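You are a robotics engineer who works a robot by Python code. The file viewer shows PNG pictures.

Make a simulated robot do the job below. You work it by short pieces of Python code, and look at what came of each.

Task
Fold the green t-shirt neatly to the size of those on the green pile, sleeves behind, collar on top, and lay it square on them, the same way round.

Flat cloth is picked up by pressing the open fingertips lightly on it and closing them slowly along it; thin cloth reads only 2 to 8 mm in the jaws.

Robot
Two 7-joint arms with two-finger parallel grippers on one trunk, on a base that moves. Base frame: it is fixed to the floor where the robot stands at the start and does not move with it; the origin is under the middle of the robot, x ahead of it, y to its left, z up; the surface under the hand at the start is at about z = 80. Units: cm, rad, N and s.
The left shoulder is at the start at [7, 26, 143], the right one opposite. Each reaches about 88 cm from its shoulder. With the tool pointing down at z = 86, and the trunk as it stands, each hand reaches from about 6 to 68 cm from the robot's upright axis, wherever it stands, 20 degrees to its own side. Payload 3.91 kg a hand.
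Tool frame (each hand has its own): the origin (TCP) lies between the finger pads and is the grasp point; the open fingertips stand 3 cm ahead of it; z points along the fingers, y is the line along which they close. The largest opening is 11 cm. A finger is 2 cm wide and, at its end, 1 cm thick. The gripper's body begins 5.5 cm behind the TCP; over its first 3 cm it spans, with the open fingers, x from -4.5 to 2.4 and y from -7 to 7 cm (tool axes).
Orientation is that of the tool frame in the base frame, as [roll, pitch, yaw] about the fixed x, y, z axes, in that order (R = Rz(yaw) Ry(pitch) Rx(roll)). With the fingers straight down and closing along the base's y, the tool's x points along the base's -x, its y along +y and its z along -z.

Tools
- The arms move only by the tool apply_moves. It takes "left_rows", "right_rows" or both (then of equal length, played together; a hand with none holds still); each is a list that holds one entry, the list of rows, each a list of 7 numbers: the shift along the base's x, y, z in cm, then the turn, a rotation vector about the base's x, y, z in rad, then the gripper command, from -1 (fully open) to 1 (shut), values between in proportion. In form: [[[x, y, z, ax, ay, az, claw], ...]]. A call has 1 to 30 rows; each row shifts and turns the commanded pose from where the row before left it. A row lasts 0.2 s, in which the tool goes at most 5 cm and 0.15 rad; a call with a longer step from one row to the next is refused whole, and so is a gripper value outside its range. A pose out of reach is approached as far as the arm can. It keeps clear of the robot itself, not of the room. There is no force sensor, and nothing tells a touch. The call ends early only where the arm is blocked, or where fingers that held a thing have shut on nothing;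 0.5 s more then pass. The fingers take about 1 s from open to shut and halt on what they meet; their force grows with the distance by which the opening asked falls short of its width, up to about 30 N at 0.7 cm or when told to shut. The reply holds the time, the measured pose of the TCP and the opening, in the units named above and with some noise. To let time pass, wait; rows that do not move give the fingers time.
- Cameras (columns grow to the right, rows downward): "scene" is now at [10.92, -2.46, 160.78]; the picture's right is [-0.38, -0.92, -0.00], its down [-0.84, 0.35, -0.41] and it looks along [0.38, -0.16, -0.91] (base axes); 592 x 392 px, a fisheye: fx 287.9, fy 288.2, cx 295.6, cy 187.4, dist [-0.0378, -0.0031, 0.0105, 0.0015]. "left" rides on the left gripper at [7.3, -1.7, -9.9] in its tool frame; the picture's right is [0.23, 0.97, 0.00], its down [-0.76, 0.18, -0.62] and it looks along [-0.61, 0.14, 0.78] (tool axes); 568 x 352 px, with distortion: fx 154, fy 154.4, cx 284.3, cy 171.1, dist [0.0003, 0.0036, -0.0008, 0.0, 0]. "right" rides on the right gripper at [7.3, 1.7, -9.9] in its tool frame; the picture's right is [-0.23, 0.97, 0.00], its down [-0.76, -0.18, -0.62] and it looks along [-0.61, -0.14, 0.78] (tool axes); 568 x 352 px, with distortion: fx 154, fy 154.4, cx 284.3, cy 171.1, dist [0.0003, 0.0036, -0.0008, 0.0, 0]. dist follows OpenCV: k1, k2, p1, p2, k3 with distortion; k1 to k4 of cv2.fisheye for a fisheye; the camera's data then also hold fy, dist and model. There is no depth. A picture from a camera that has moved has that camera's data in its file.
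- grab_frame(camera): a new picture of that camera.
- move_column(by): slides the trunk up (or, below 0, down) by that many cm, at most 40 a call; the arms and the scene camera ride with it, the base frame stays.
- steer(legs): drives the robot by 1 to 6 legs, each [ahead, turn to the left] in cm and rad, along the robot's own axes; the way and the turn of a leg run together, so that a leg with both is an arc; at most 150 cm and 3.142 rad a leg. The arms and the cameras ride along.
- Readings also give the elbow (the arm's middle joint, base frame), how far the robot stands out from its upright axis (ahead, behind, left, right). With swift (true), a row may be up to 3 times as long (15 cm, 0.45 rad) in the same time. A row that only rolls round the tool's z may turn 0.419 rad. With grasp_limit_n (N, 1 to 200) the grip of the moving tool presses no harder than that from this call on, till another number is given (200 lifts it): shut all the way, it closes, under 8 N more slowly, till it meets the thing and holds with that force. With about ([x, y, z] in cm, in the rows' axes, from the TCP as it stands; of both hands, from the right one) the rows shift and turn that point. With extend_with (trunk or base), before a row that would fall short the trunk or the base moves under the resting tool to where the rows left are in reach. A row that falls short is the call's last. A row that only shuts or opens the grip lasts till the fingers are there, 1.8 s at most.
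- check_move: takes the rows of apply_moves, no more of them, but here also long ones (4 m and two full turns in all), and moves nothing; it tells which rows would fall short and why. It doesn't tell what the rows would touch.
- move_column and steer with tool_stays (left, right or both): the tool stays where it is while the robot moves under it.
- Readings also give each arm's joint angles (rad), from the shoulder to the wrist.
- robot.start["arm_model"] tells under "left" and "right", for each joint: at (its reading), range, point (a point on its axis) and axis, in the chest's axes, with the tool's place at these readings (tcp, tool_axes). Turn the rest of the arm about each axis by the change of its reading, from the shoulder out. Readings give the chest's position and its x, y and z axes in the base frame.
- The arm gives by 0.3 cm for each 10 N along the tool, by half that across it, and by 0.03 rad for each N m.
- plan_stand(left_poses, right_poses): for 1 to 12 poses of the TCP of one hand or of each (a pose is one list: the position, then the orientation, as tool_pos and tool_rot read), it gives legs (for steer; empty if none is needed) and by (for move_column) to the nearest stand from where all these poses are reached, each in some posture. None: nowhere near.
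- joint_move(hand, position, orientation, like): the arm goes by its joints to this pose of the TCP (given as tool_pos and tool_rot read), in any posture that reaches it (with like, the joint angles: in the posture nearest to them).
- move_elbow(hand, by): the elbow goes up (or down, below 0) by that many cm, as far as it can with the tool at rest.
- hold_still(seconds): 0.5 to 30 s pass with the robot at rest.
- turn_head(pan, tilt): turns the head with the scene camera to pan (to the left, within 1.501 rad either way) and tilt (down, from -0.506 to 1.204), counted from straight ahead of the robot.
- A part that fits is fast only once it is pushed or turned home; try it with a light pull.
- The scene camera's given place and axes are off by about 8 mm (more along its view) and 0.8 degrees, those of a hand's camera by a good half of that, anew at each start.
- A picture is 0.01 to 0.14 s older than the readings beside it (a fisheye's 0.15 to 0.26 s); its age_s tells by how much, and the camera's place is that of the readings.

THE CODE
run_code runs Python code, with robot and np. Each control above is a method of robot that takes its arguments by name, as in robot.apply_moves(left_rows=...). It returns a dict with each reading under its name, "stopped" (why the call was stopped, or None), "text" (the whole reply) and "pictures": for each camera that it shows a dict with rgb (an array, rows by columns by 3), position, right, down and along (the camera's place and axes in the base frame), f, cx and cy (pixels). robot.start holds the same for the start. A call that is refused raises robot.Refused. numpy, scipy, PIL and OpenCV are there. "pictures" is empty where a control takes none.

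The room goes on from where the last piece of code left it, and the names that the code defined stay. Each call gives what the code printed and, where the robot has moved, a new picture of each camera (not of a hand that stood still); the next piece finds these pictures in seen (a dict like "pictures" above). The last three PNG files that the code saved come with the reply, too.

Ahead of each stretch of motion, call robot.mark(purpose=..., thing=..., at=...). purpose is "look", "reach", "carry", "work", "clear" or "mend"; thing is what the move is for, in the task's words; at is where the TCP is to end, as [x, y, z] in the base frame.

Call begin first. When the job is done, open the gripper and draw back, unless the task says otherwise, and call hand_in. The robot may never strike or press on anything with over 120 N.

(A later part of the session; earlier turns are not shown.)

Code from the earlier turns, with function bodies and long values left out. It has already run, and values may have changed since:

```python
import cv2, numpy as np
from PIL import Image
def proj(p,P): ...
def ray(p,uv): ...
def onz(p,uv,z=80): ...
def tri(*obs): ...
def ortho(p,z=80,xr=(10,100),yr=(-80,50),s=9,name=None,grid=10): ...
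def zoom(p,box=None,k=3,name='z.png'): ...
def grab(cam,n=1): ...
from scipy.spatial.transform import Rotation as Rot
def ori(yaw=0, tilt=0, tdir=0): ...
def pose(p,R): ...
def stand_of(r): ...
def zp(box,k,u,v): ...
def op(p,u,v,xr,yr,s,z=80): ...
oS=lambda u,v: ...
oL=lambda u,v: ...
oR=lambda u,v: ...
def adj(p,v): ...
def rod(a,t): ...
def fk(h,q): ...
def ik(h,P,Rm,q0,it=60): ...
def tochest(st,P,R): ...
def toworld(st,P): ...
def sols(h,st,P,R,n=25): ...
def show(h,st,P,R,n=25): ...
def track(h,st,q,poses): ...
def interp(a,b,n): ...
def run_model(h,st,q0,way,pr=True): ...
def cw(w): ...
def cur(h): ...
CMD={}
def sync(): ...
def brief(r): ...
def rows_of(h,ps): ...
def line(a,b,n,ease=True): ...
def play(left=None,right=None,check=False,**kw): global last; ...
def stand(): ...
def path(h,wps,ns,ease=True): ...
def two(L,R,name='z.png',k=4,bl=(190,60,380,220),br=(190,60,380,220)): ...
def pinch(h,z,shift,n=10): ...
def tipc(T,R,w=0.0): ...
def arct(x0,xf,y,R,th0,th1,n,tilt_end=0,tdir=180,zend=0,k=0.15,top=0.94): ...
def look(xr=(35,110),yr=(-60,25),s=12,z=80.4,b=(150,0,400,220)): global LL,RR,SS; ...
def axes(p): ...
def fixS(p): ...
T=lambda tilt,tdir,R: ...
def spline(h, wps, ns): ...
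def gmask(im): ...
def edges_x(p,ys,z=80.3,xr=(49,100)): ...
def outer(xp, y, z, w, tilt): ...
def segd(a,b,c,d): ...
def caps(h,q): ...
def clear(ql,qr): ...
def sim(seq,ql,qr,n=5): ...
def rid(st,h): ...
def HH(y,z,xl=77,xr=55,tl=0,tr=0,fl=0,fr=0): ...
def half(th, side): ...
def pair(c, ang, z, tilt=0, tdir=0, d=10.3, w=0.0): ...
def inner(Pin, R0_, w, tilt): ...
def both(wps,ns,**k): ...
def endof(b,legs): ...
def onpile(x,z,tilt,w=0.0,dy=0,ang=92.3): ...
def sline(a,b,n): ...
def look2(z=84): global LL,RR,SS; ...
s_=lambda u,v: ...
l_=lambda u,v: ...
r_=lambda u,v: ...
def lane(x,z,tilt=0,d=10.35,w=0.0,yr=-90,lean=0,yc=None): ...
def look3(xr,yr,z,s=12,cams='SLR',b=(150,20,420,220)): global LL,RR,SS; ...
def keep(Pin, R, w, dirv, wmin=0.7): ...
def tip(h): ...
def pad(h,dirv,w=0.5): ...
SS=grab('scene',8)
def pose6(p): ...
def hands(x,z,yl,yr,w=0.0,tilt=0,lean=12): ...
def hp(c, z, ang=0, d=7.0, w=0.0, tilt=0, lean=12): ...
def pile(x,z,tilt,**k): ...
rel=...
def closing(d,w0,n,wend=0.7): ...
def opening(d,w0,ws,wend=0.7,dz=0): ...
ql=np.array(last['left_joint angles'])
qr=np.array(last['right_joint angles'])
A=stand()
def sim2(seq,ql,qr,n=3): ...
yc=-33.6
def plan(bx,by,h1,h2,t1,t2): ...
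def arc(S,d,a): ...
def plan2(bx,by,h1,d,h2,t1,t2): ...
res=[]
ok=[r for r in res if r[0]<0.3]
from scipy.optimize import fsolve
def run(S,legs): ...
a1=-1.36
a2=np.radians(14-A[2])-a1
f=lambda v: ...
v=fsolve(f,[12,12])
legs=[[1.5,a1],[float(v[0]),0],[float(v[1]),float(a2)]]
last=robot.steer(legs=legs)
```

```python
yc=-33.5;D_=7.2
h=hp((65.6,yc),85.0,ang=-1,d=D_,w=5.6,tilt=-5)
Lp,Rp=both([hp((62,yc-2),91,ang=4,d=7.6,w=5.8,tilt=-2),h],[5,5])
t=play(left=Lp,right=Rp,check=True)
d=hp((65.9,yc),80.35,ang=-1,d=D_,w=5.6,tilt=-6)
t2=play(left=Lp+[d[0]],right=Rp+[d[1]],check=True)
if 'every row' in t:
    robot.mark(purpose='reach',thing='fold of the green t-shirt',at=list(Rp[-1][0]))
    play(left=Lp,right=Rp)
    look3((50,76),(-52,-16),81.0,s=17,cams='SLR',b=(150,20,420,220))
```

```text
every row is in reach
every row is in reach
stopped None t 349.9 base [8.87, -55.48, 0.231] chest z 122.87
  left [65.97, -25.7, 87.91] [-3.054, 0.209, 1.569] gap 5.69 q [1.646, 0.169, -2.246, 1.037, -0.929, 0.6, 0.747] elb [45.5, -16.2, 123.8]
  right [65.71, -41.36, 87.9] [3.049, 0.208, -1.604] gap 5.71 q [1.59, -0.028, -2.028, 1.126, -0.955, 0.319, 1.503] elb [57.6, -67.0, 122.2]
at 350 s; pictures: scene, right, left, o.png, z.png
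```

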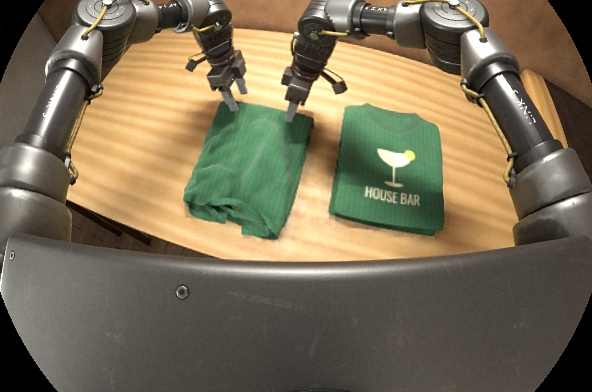

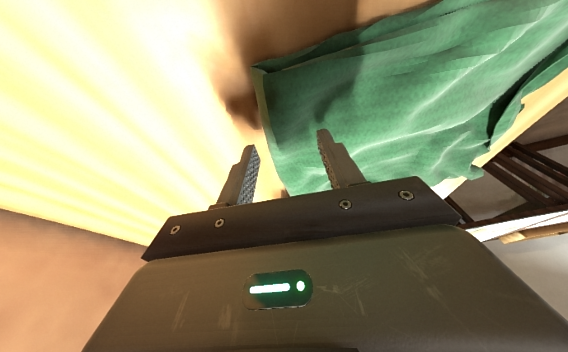

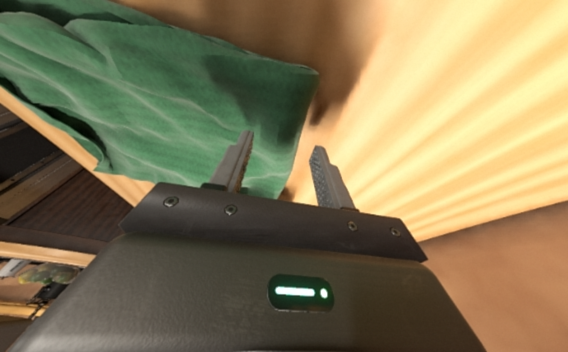

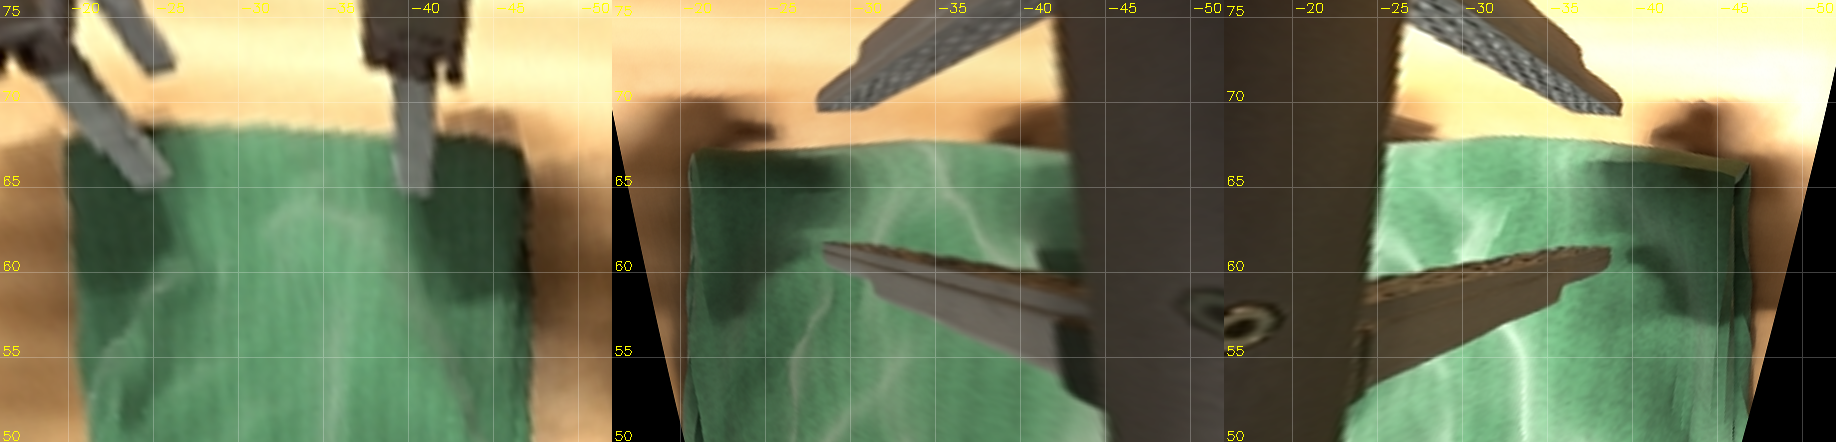

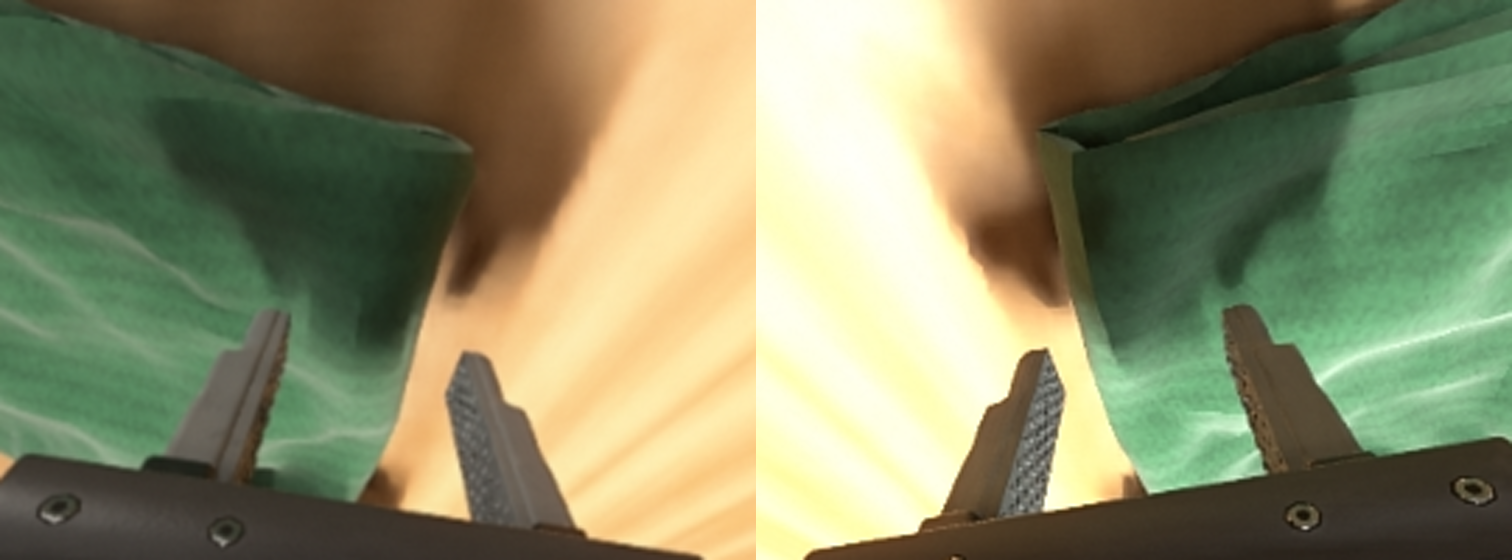

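```python
w0=5.6
dl,dr=hp((65.6,yc),80.42,ang=0,d=D_,w=w0,tilt=-6)
Lp=sline(CMD['left'],dl,5)+closing(dl,w0,14,0.9);Rp=sline(CMD['right'],dr,5)+closing(dr,w0,14,0.9)
for P in(Lp,Rp):
    P+=[P[-1]]*2;e=P[-1];P+=line(e,(e[0]+[-0.8,0,5.5],T(6,0,e[1]),0.0),4)
t=play(left=Lp,right=Rp,check=True)
if 'every row' in t:
    robot.mark(purpose='reach',thing='fold of the green t-shirt',at=list(Rp[-1][0]))
    play(left=Lp,right=Rp)
    look3((30,80),(-54,-14),81.5,s=14,cams='S',b=(170,40,400,210));zoom(SS,(170,50,350,250),4.5,'z2.png')
```

```text
every row is in reach
stopped None t 360.6 base [8.87, -55.48, 0.231] chest z 122.84
  left [62.71, -25.69, 89.07] [-3.138, 0.211, 1.571] gap 0.83 q [1.656, 0.346, -2.075, 1.349, -0.969, 0.33, 0.829] elb [42.8, -10.4, 124.5]
  right [62.7, -41.27, 89.12] [-3.14, 0.211, -1.567] gap 0.7 q [1.628, 0.012, -1.993, 1.365, -0.956, 0.131, 1.628] elb [58.0, -68.4, 123.8]
at 361 s; pictures: scene, right, left, o.png, z.png, z2.png
```

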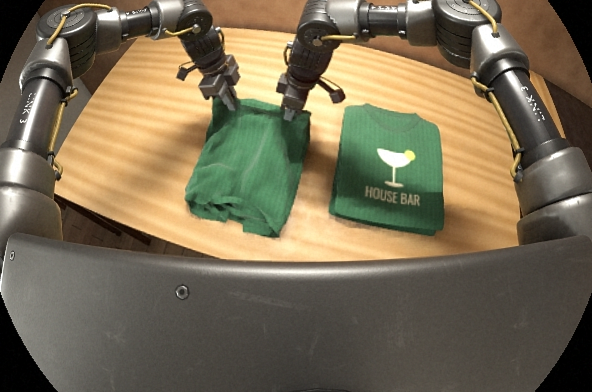

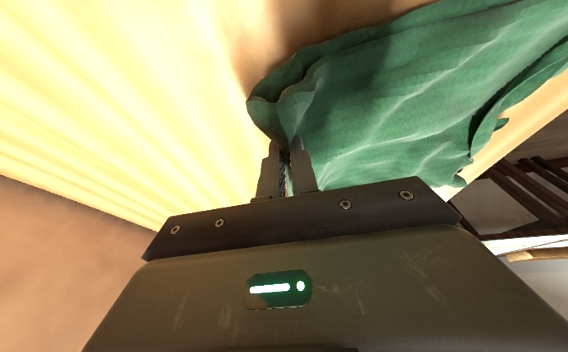

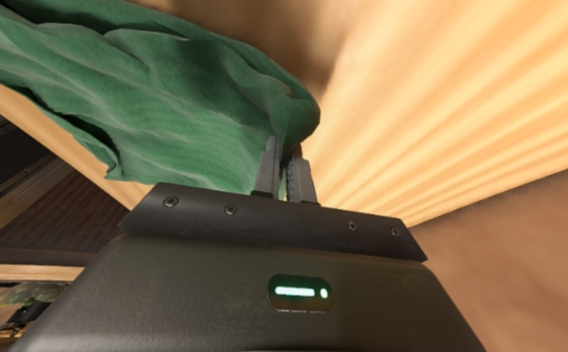

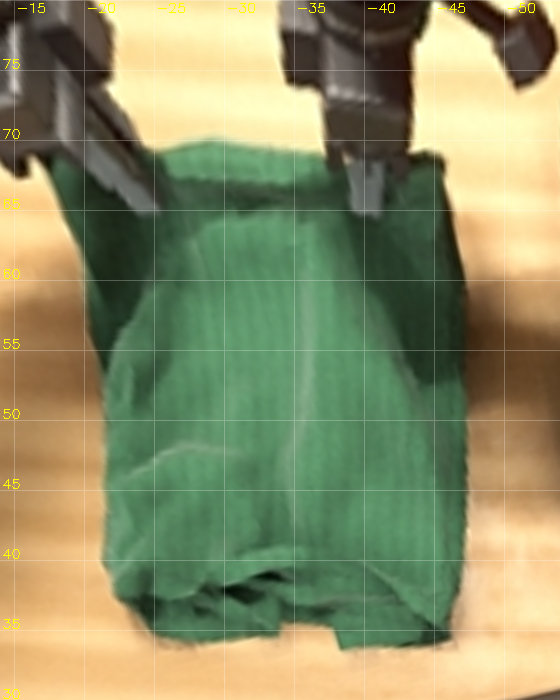

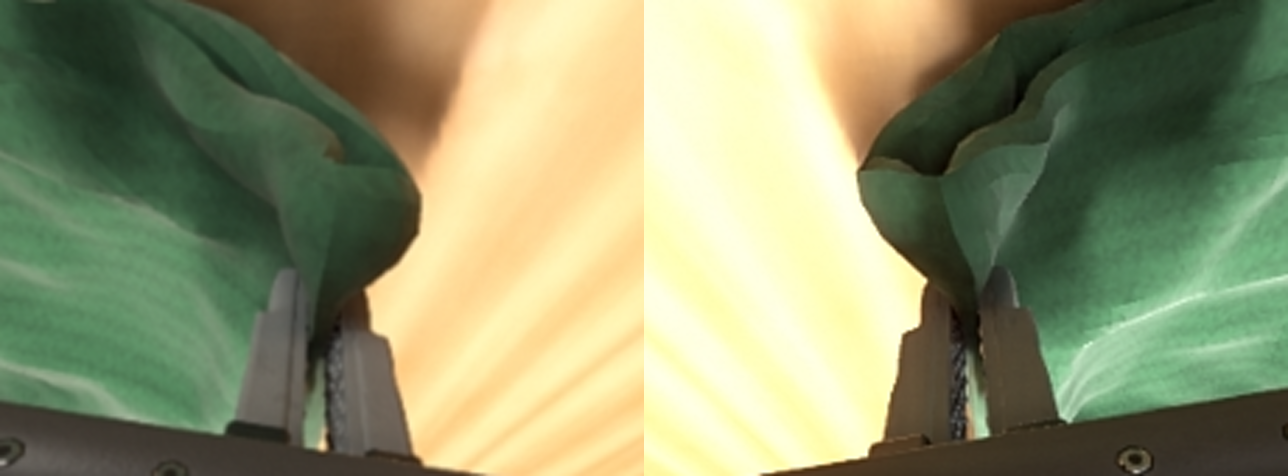

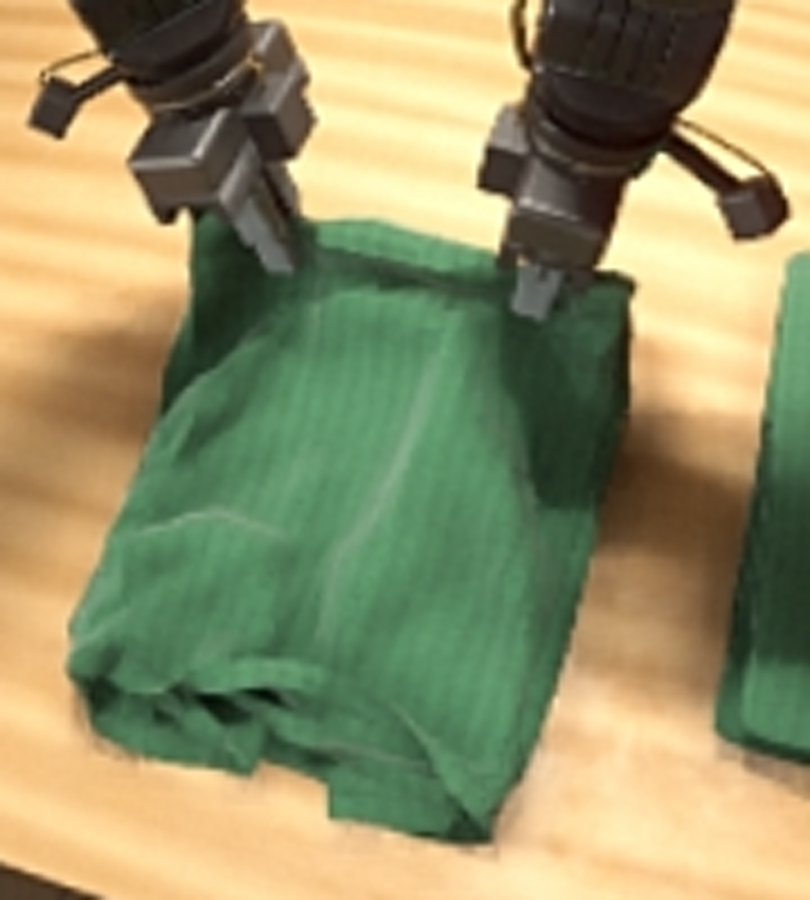

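```python
LL=grab('left',4);RR=grab('right',4)
def mark_fingers(p,h):
    im=cv2.resize(p['rgb'][90:215,235:345],None,fx=7,fy=7,interpolation=cv2.INTER_CUBIC)
    im=np.clip((im/255.)**0.7*255,0,255).astype(np.uint8).copy()
    P=np.array(last[h+'_tool_pos']);R=Rot.from_euler('xyz',last[h+'_tool_rot']).as_matrix()
    for dz in range(0,6):
        uv=proj(p,P+R@np.array([1.0,0,3-dz]));u=(uv[0]-235+.5)*7;v=(uv[1]-90+.5)*7
        cv2.circle(im,(int(u),int(v)),3,(255,0,0),-1);cv2.putText(im,str(dz),(int(u)+60,int(v)+5),0,0.6,(255,255,0),2)
    return im
Image.fromarray(np.hstack([mark_fingers(LL,'left'),mark_fingers(RR,'right')])).save('z.png')
ql=np.array(last['left_joint angles']);qr=np.array(last['right_joint angles']);A=stand();print(A)
Dst=arc(A,-8,-19.2);print(Dst)
def pile(x,z,tilt,dy=0,**k):
    k.setdefault('d',D_)
    return hp((x,-68.4+0.04*(x-42.3)+dy),z,2.3,tilt=tilt,**k)
top=pile(77,118.5,28);tl,tr=[rel(Dst,A,p) for p in top];print(tl[0],tr[0])
seq=[(A,CMD['left'],CMD['right']),(A,)+hp((63,yc),100,d=D_,tilt=8),(A,)+hp((68,yc-2),112,ang=10,d=D_,tilt=18),(A,tl,tr),(Dst,)+top,(Dst,)+pile(80,115,30),(Dst,)+pile(70,108,28),(Dst,)+pile(56,98,27),(Dst,)+pile(45,86,30),(Dst,)+pile(42,90,28)]
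sim(seq,ql,qr);
```

```text
(8.87, -55.48, np.float64(13.235325067522018), -20.159999999999997)
(np.float64(0.9234010615860191), np.float64(-55.98487659852744), np.float64(-5.9646749324779815), -20.159999999999997)
[ 80.19220888 -34.10026404 121.09095921] [ 85.92702588 -48.65894516 121.09095921]
[  9 -55  13 -20] [ 63 -26  89] err 0.0 0.0 clr [ 9.6 26.7] L [ 1.7  0.3 -2.1  1.4 -1.   0.3  0.8] R [ 1.6  0.  -2.   1.4 -1.   0.1  1.6] ez 125 124
[  9 -55  13 -20] [ 63 -26 103] err 0.0 0.0 clr [ 9.6 25.7] L [ 1.9  0.5 -2.   1.6 -1.1  0.3  0.9] R [ 1.9  0.1 -1.9  1.6 -1.1  0.1  1.8] ez 133 134
[  9 -55  13 -20] [ 66 -28 115] err 0.0 0.0 clr [ 9.6 25.2] L [ 2.1  0.4 -1.9  1.6 -1.1  0.3  1.2] R [ 2.1  0.1 -1.9  1.5 -1.1  0.3  1.5] ez 140 141
[  9 -55  13 -20] [ 80 -34 121] err 0.0 0.0 clr [ 9.5 23.8] L [ 2.1 -0.1 -2.   0.7 -1.1  0.4  1.1] R [ 2.1  0.  -2.2  0.7 -0.9  0.6  0.8] ez 139 139
[  1 -56  -6 -20] [ 75 -59 121] err 0.0 0.0 clr [ 9.4 23.8] L [ 2.1 -0.1 -2.   0.7 -1.1  0.4  1.1] R [ 2.1  0.  -2.2  0.7 -0.9  0.6  0.8] ez 139 139
[  1 -56  -6 -20] [ 78 -59 118] err 0.0 0.0 clr [ 9.6 23.8] L [ 2.  -0.1 -2.1  0.6 -1.   0.4  1. ] R [ 2.  -0.  -2.2  0.6 -0.8  0.7  0.8] ez 136 136
[  1 -56  -6 -20] [ 68 -60 111] err 0.0 0.0 clr [ 9.6 24.5] L [ 2.   0.1 -1.9  1.4 -1.1 -0.   1.4] R [ 2.   0.3 -2.   1.4 -0.9  0.2  0.9] ez 136 136
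[  1 -56  -6 -20] [ 54 -60 101] err 0.0 0.0 clr [ 9.6 24.5] L [ 1.8  0.1 -1.9  1.9 -1.2 -0.3  1.9] R [ 1.9  0.5 -2.   2.  -0.9 -0.3  1.2] ez 132 132
[  1 -56  -6 -20] [ 43 -61  89] err 0.0 0.0 clr [ 9.6 13.8] L [ 1.6 -0.2 -2.1  2.1 -1.3 -0.7  2.4] R [ 1.6  0.6 -2.1  2.3 -0.8 -0.8  1.2] ez 123 122
[  1 -56  -6 -20] [ 40 -61  93] err 0.0 0.0 clr [ 9.6 10.6] L [ 1.7 -0.2 -2.   2.2 -1.4 -0.6  2.6] R [ 1.7  0.5 -2.1  2.4 -0.9 -0.8  1.5] ez 127 126
at 361 s; pictures: z.png
```

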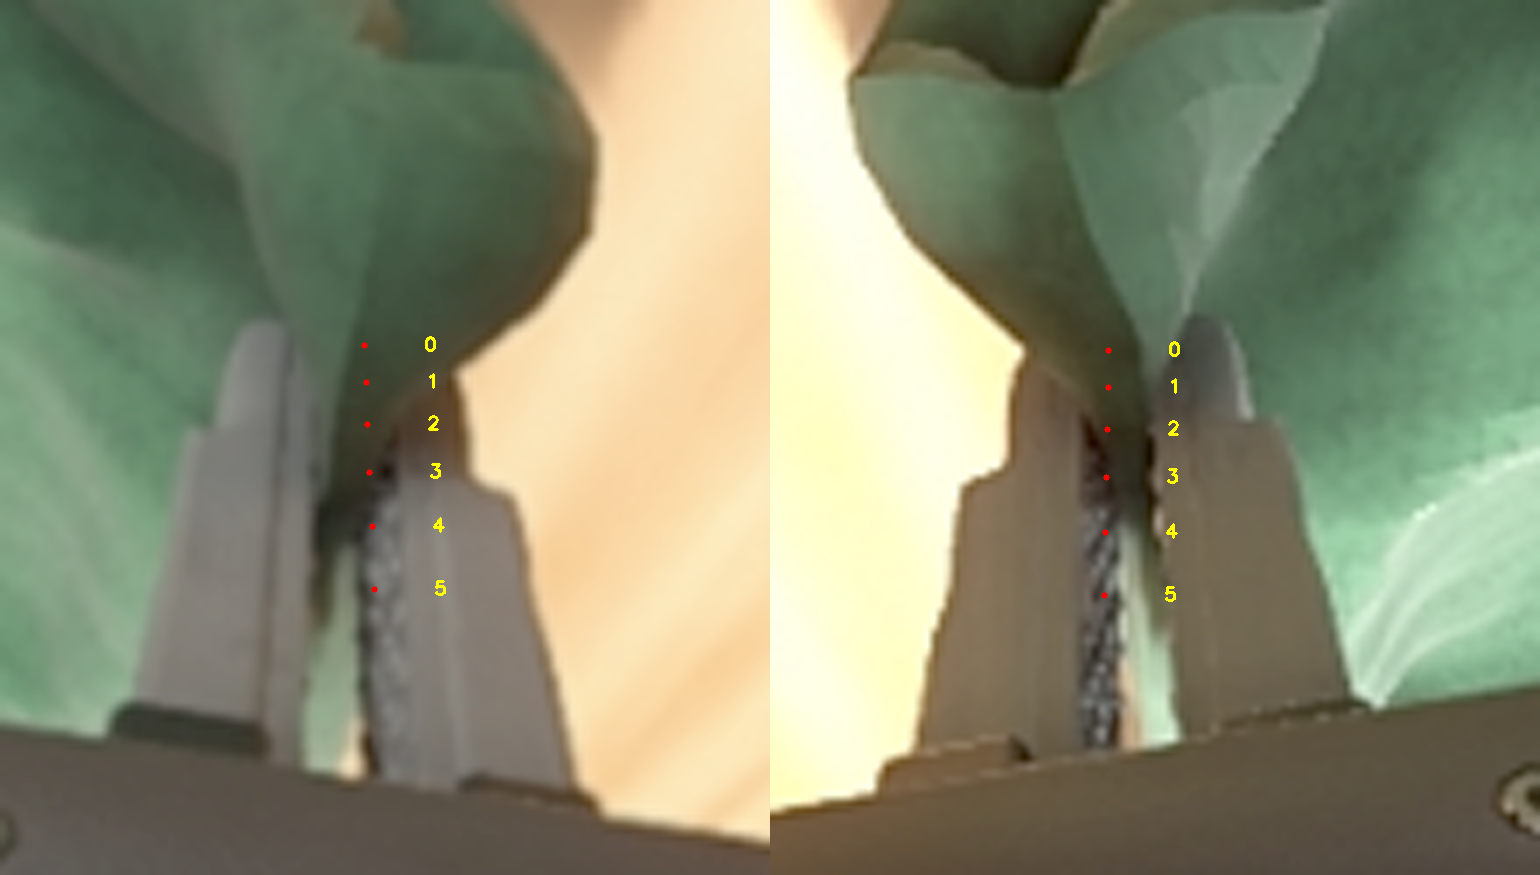

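```python
SS=grab('scene',8);Sp=fixS(SS)
im=ortho(Sp,z=83.2,xr=(36,84),yr=(-90,-48),s=20,grid=5);Image.fromarray(im).save('o.png')
raw=ortho(Sp,z=83.2,xr=(36,84),yr=(-90,-48),s=20,grid=0).astype(float)
m=(raw[...,1]-raw[...,0])>0
import scipy.ndimage as ndi
m=ndi.binary_fill_holes(ndi.binary_closing(m,iterations=4));lab,n=ndi.label(m);m=lab==lab[480,420]
for x in(46,50,55,60,65,70,73):
    r=m[int((84-x)*20)];i=np.where(r)[0];print('x',x,round(-48-i[0]/20,2),round(-48-i[-1]/20,2),'c',round(-48-(i[0]+i[-1])/40,2))
for y in(-57,-60,-64,-68,-72,-75,-79):
    c=m[:,int((-48-y)*20)];i=np.where(c)[0];print('y',y,round(84-i[0]/20,2),round(84-i[-1]/20,2))
PILE0=Sp
```

```text
x 46 -55.15 -82.55 c -68.85
x 50 -54.95 -82.2 c -68.58
x 55 -54.85 -82.0 c -68.42
x 60 -54.6 -81.9 c -68.25
x 65 -54.4 -81.85 c -68.12
x 70 -54.15 -81.6 c -67.88
x 73 -56.5 -80.95 c -68.72
y -57 73.35 41.25
y -60 74.75 41.15
y -64 74.3 40.95
y -68 74.35 41.05
y -72 75.0 41.1
y -75 75.15 41.3
y -79 74.0 41.4
at 361 s; pictures: o.png
```

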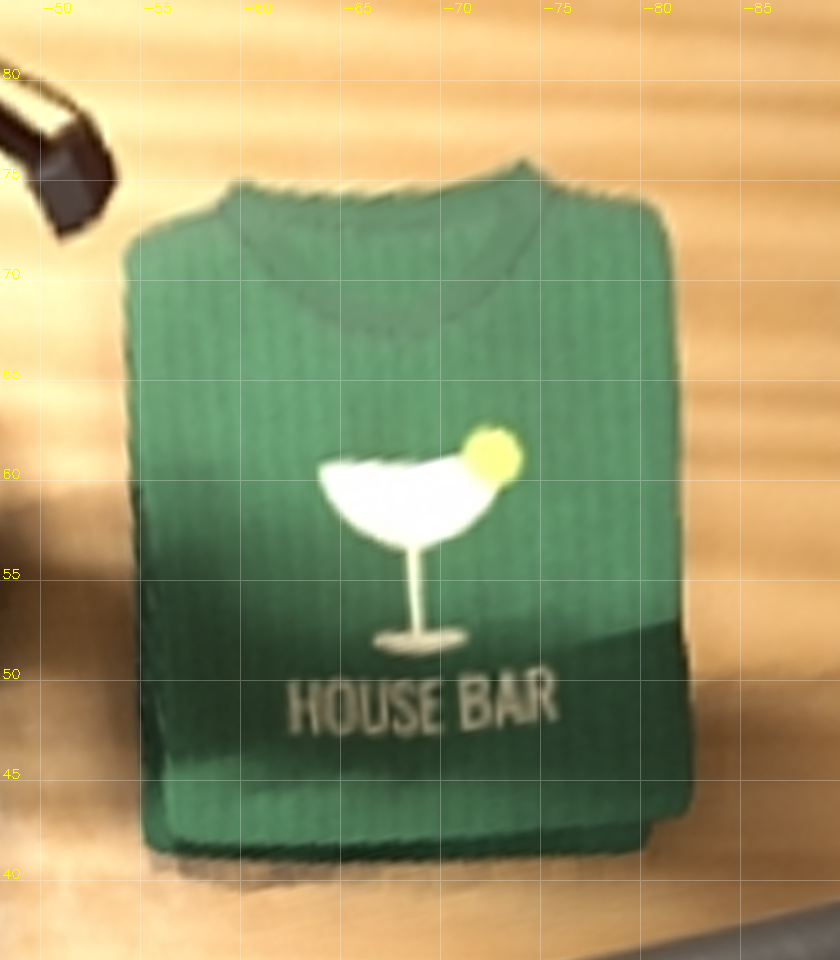

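```python
def pile(x,z,tilt,dy=0,ang=2.2,**k):
    k.setdefault('d',D_)
    return hp((x,-68.8+0.035*(x-42.3)+dy),z,ang,tilt=tilt,**k)
top=pile(73,119.5,22,dy=2.5);tl,tr=[rel(Dst,A,p) for p in top];print(tl[0],tr[0])
wps=[hp((62.5,yc),98,d=D_,tilt=6),hp((64,yc-0.5),111,ang=4,d=D_,tilt=12),hp((70,yc-2.5),118,ang=12,d=D_,tilt=17),(tl,tr)]
Lp,Rp=both(wps,[4,4,4,5])
t=play(left=Lp,right=Rp,check=True)
if 'every row' in t:
    robot.mark(purpose='carry',thing='green t-shirt',at=list(top[1][0]))
    play(left=Lp,right=Rp)
    S1=grab('scene',1);zoom(S1,(150,0,450,220),4,'z2.png')
    if not last['stopped'] and last['left_finger_gap']>0.6 and last['right_finger_gap']>0.55:
        print('gaps ok')
```

```text
[ 76.0981965  -33.61979799 122.22076799] [ 81.80759509 -48.18846607 122.22076799]
every row is in reach
stopped None t 365.2 base [8.87, -55.48, 0.231] chest z 122.89
  left [76.0, -33.62, 122.18] [2.747, 0.196, 1.862] gap 0.79 q [2.121, 0.002, -1.976, 0.911, -1.192, 0.449, 1.108] elb [42.3, -23.9, 141.7]
  right [81.69, -48.14, 122.21] [-2.745, 0.188, -1.119] gap 0.68 q [2.122, 0.04, -2.138, 0.827, -1.037, 0.681, 0.81] elb [53.8, -70.8, 141.3]
gaps ok
at 366 s; pictures: scene, right, left, z2.png
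```

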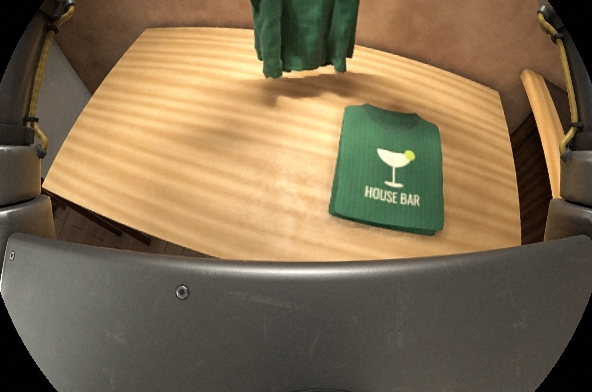

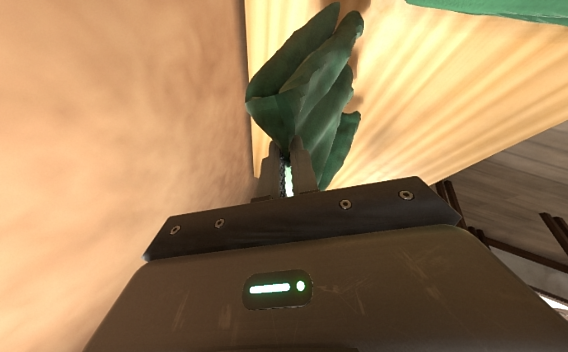

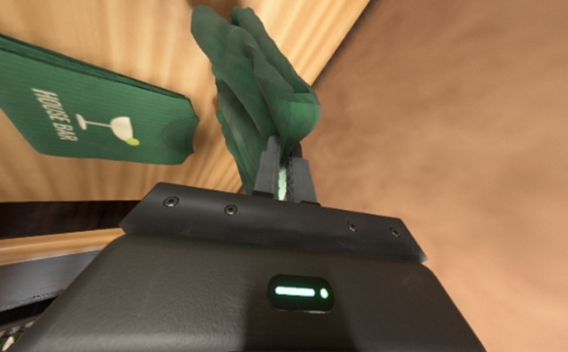

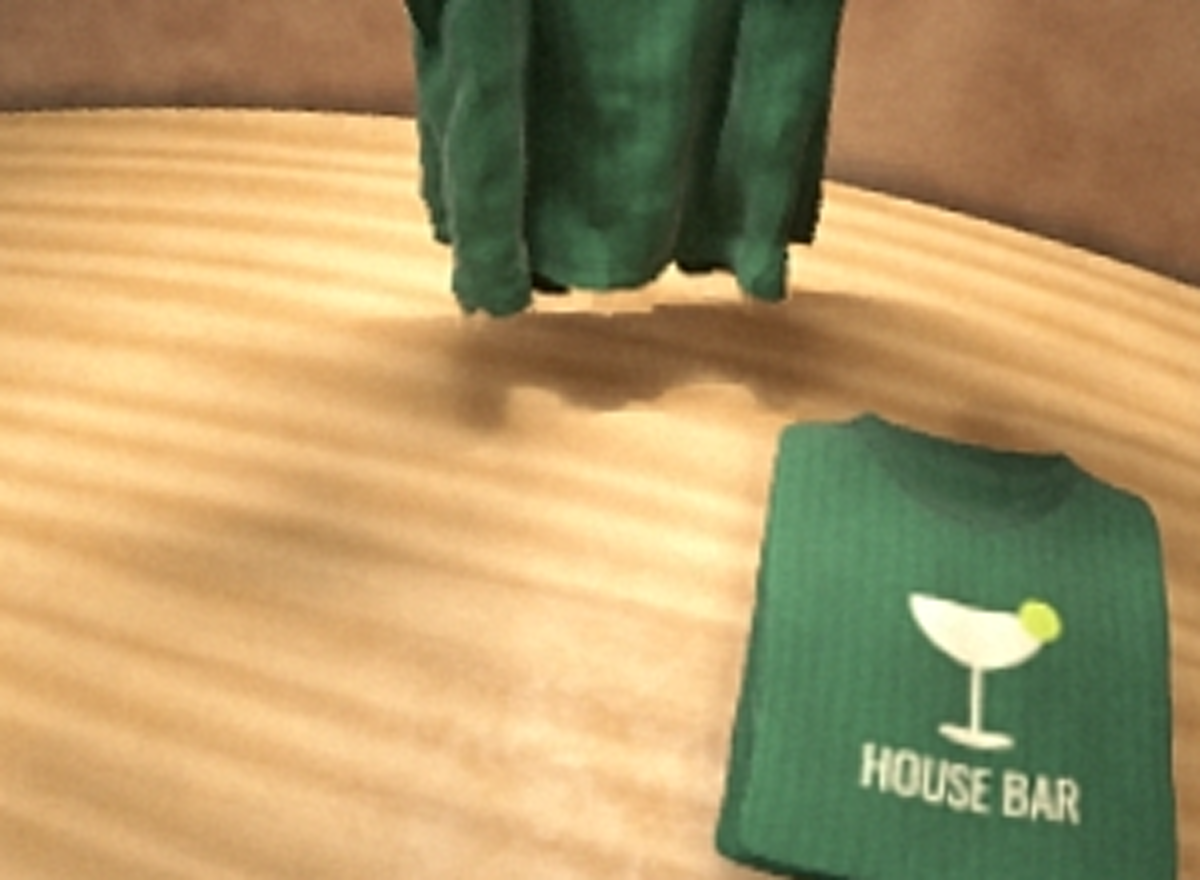

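```python
S1f=fixS(S1)
a,b=tip('left'),tip('right');u=(a-b)/np.linalg.norm(a-b);n=np.array([u[1],-u[0],0]);c=(a+b)/2
cam=np.array(S1f['position'])
for name,uv in dict(llobe=(272.5,78.7),mid=(300,72),rlobe=(341,75),lc=(260,60.5),rc=(352.5,60.7),ltop=(251.5,1),rtop=(360,1)).items():
    P=np.array(onz(S1f,uv,80.0)).ravel()[:3];d=P-cam
    for off in(0,-3):
        s=((c-cam)@n+off)/(d@n);Q=cam+s*d;print(name,off,'lat',round((Q-c)@u,1),'z',round(Q[2],1),end=' | ')
    print()
```

```text
llobe 0 lat 8.2 z 83.5 | llobe -3 lat 8.3 z 86.4 | 
mid 0 lat 0.4 z 85.2 | mid -3 lat 0.9 z 87.9 | 
rlobe 0 lat -11.8 z 82.9 | rlobe -3 lat -10.7 z 85.8 | 
lc 0 lat 11.2 z 91.0 | lc -3 lat 11.1 z 93.4 | 
rc 0 lat -14.5 z 88.5 | rc -3 lat -13.3 z 91.1 | 
ltop 0 lat 11.6 z 109.8 | ltop -3 lat 11.6 z 111.4 | 
rtop 0 lat -13.6 z 108.7 | rtop -3 lat -12.4 z 110.3 |
at 366 s; pictures: none, as the robot has not moved
```

```python
robot.mark(purpose='carry',thing='green t-shirt',at=[47.6,-76.4,91.6])
last=robot.steer(legs=[[-8,float(np.radians(-19.2))]]);sync();brief(last)
S2=grab('scene',1);zoom(S2,(150,0,450,220),4,'z1.png')
dd=D_+0.2
wps=[pile(79,118.3,27,dy=0.6,d=dd),pile(78.5,114.3,28,dy=0.4,d=dd),pile(70.5,108.7,27,dy=0.3,d=dd),pile(60.5,102,26,d=dd),pile(53.3,95,27,d=dd),pile(49,89,28,d=dd)]
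Lp,Rp=both(wps,[5,4,5,5,4,4])
t=play(left=Lp,right=Rp,check=True)
if not last['stopped'] and 'every row' in t and last['left_finger_gap']>0.6 and last['right_finger_gap']>0.55:
    play(left=Lp,right=Rp)
    look2(84.3)
```

```text
stopped None t 368.3 base [0.75, -56.46, -0.099] chest z 122.89
  left [71.72, -57.1, 122.17] [2.747, 0.197, 1.534] gap 0.79 q [2.122, 0.003, -1.972, 0.915, -1.194, 0.445, 1.11] elb [42.9, -36.9, 141.7]
  right [72.48, -72.72, 122.14] [-2.749, 0.188, -1.447] gap 0.68 q [2.121, 0.035, -2.145, 0.813, -1.038, 0.693, 0.803] elb [38.61, -84.8, 141.3]
every row is in reach
stopped None t 375.3 base [0.75, -56.46, -0.099] chest z 122.75
  left [47.26, -60.7, 91.58] [2.646, 0.183, 1.513] gap 0.79 q [1.688, -0.038, -2.0, 2.026, -1.229, -0.599, 2.142] elb [47.4, -39.0, 125.9]
  right [47.85, -76.7, 91.62] [-2.643, 0.188, -1.433] gap 0.68 q [1.665, 0.595, -2.044, 2.204, -0.836, -0.607, 1.232] elb [36.3, -104.9, 124.4]
at 378 s; pictures: scene, right, left, o.png, z.png, z2.png
```

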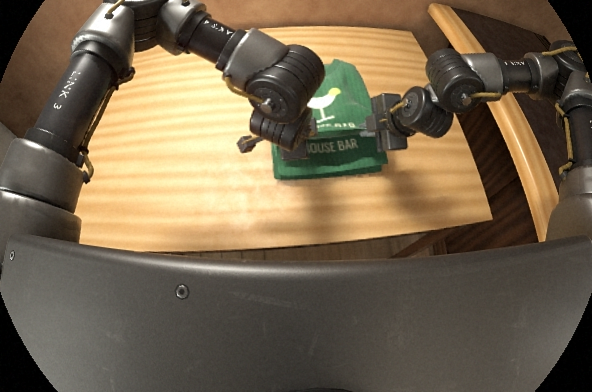

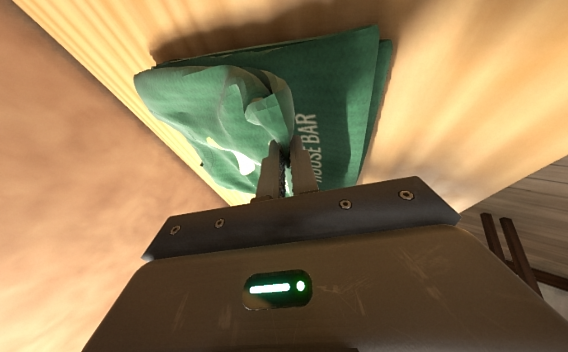

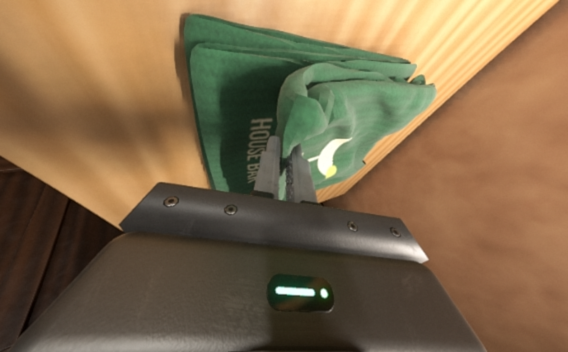

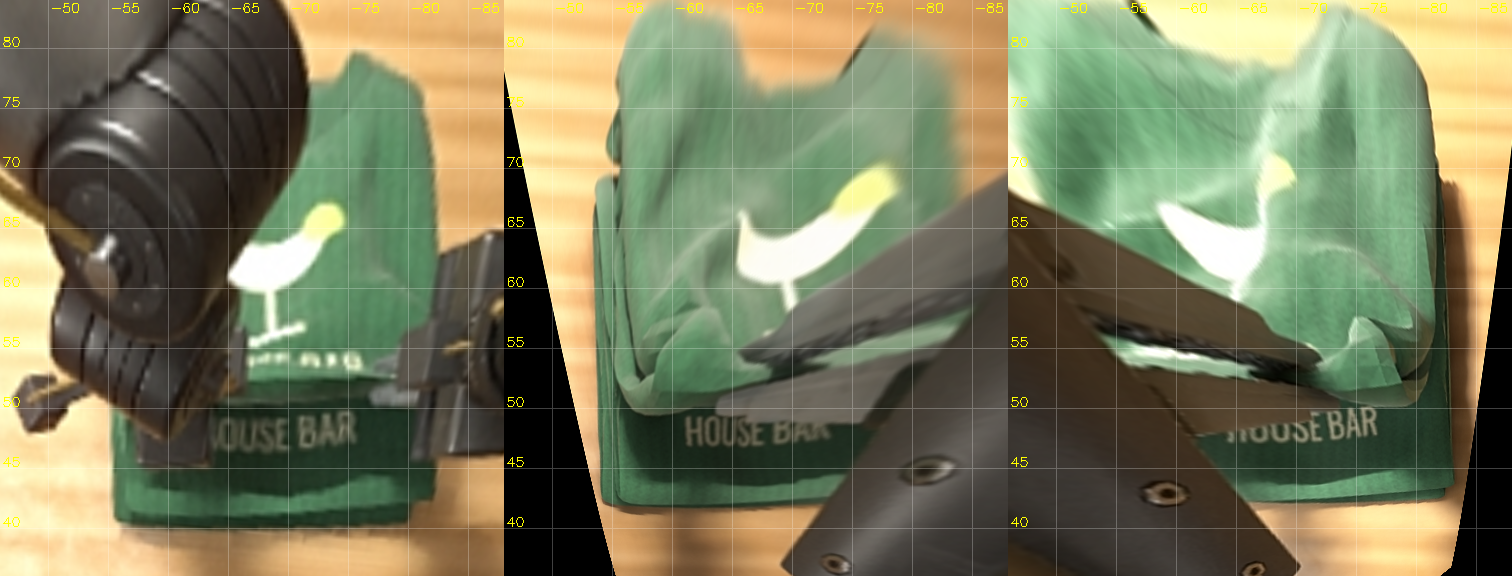

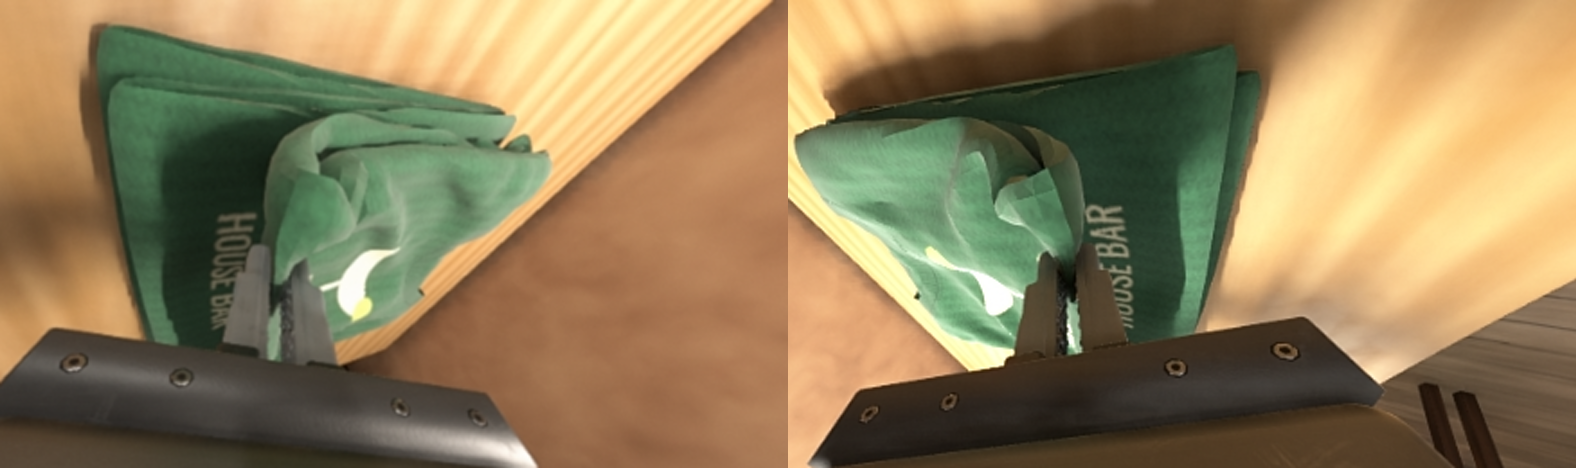

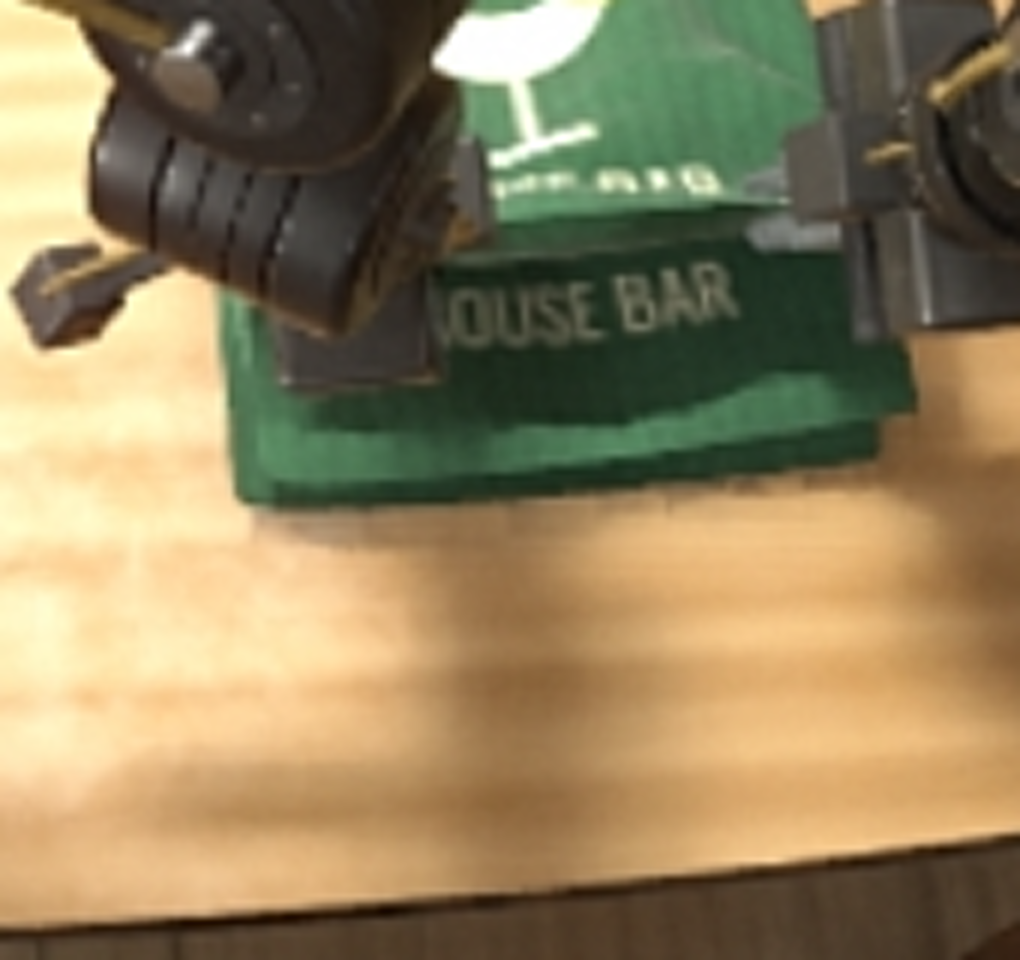

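```python
wps=[pile(46.3,87.8,29,dy=-0.1,d=dd),pile(44.6,86.3,30,dy=-0.2,d=dd)]
Lp,Rp=both(wps,[4,4])
t=play(left=Lp,right=Rp,check=True)
if 'every row' in t:
    robot.mark(purpose='carry',thing='green t-shirt',at=list(Rp[-1][0]))
    play(left=Lp,right=Rp)
    look2(84.5);zoom(SS,(255,45,415,195),6,'z2.png')
```

```text
every row is in reach
stopped None t 383.2 base [0.75, -56.46, -0.099] chest z 122.89
  left [42.79, -61.05, 88.9] [2.609, 0.178, 1.501] gap 0.79 q [1.674, -0.204, -2.126, 2.094, -1.272, -0.695, 2.409] elb [45.8, -44.8, 125.0]
  right [43.37, -77.04, 88.89] [-2.611, 0.18, -1.422] gap 0.68 q [1.58, 0.613, -2.101, 2.314, -0.798, -0.812, 1.227] elb [36.0, -105.5, 121.6]
at 386 s; pictures: scene, right, left, o.png, z.png, z2.png
```

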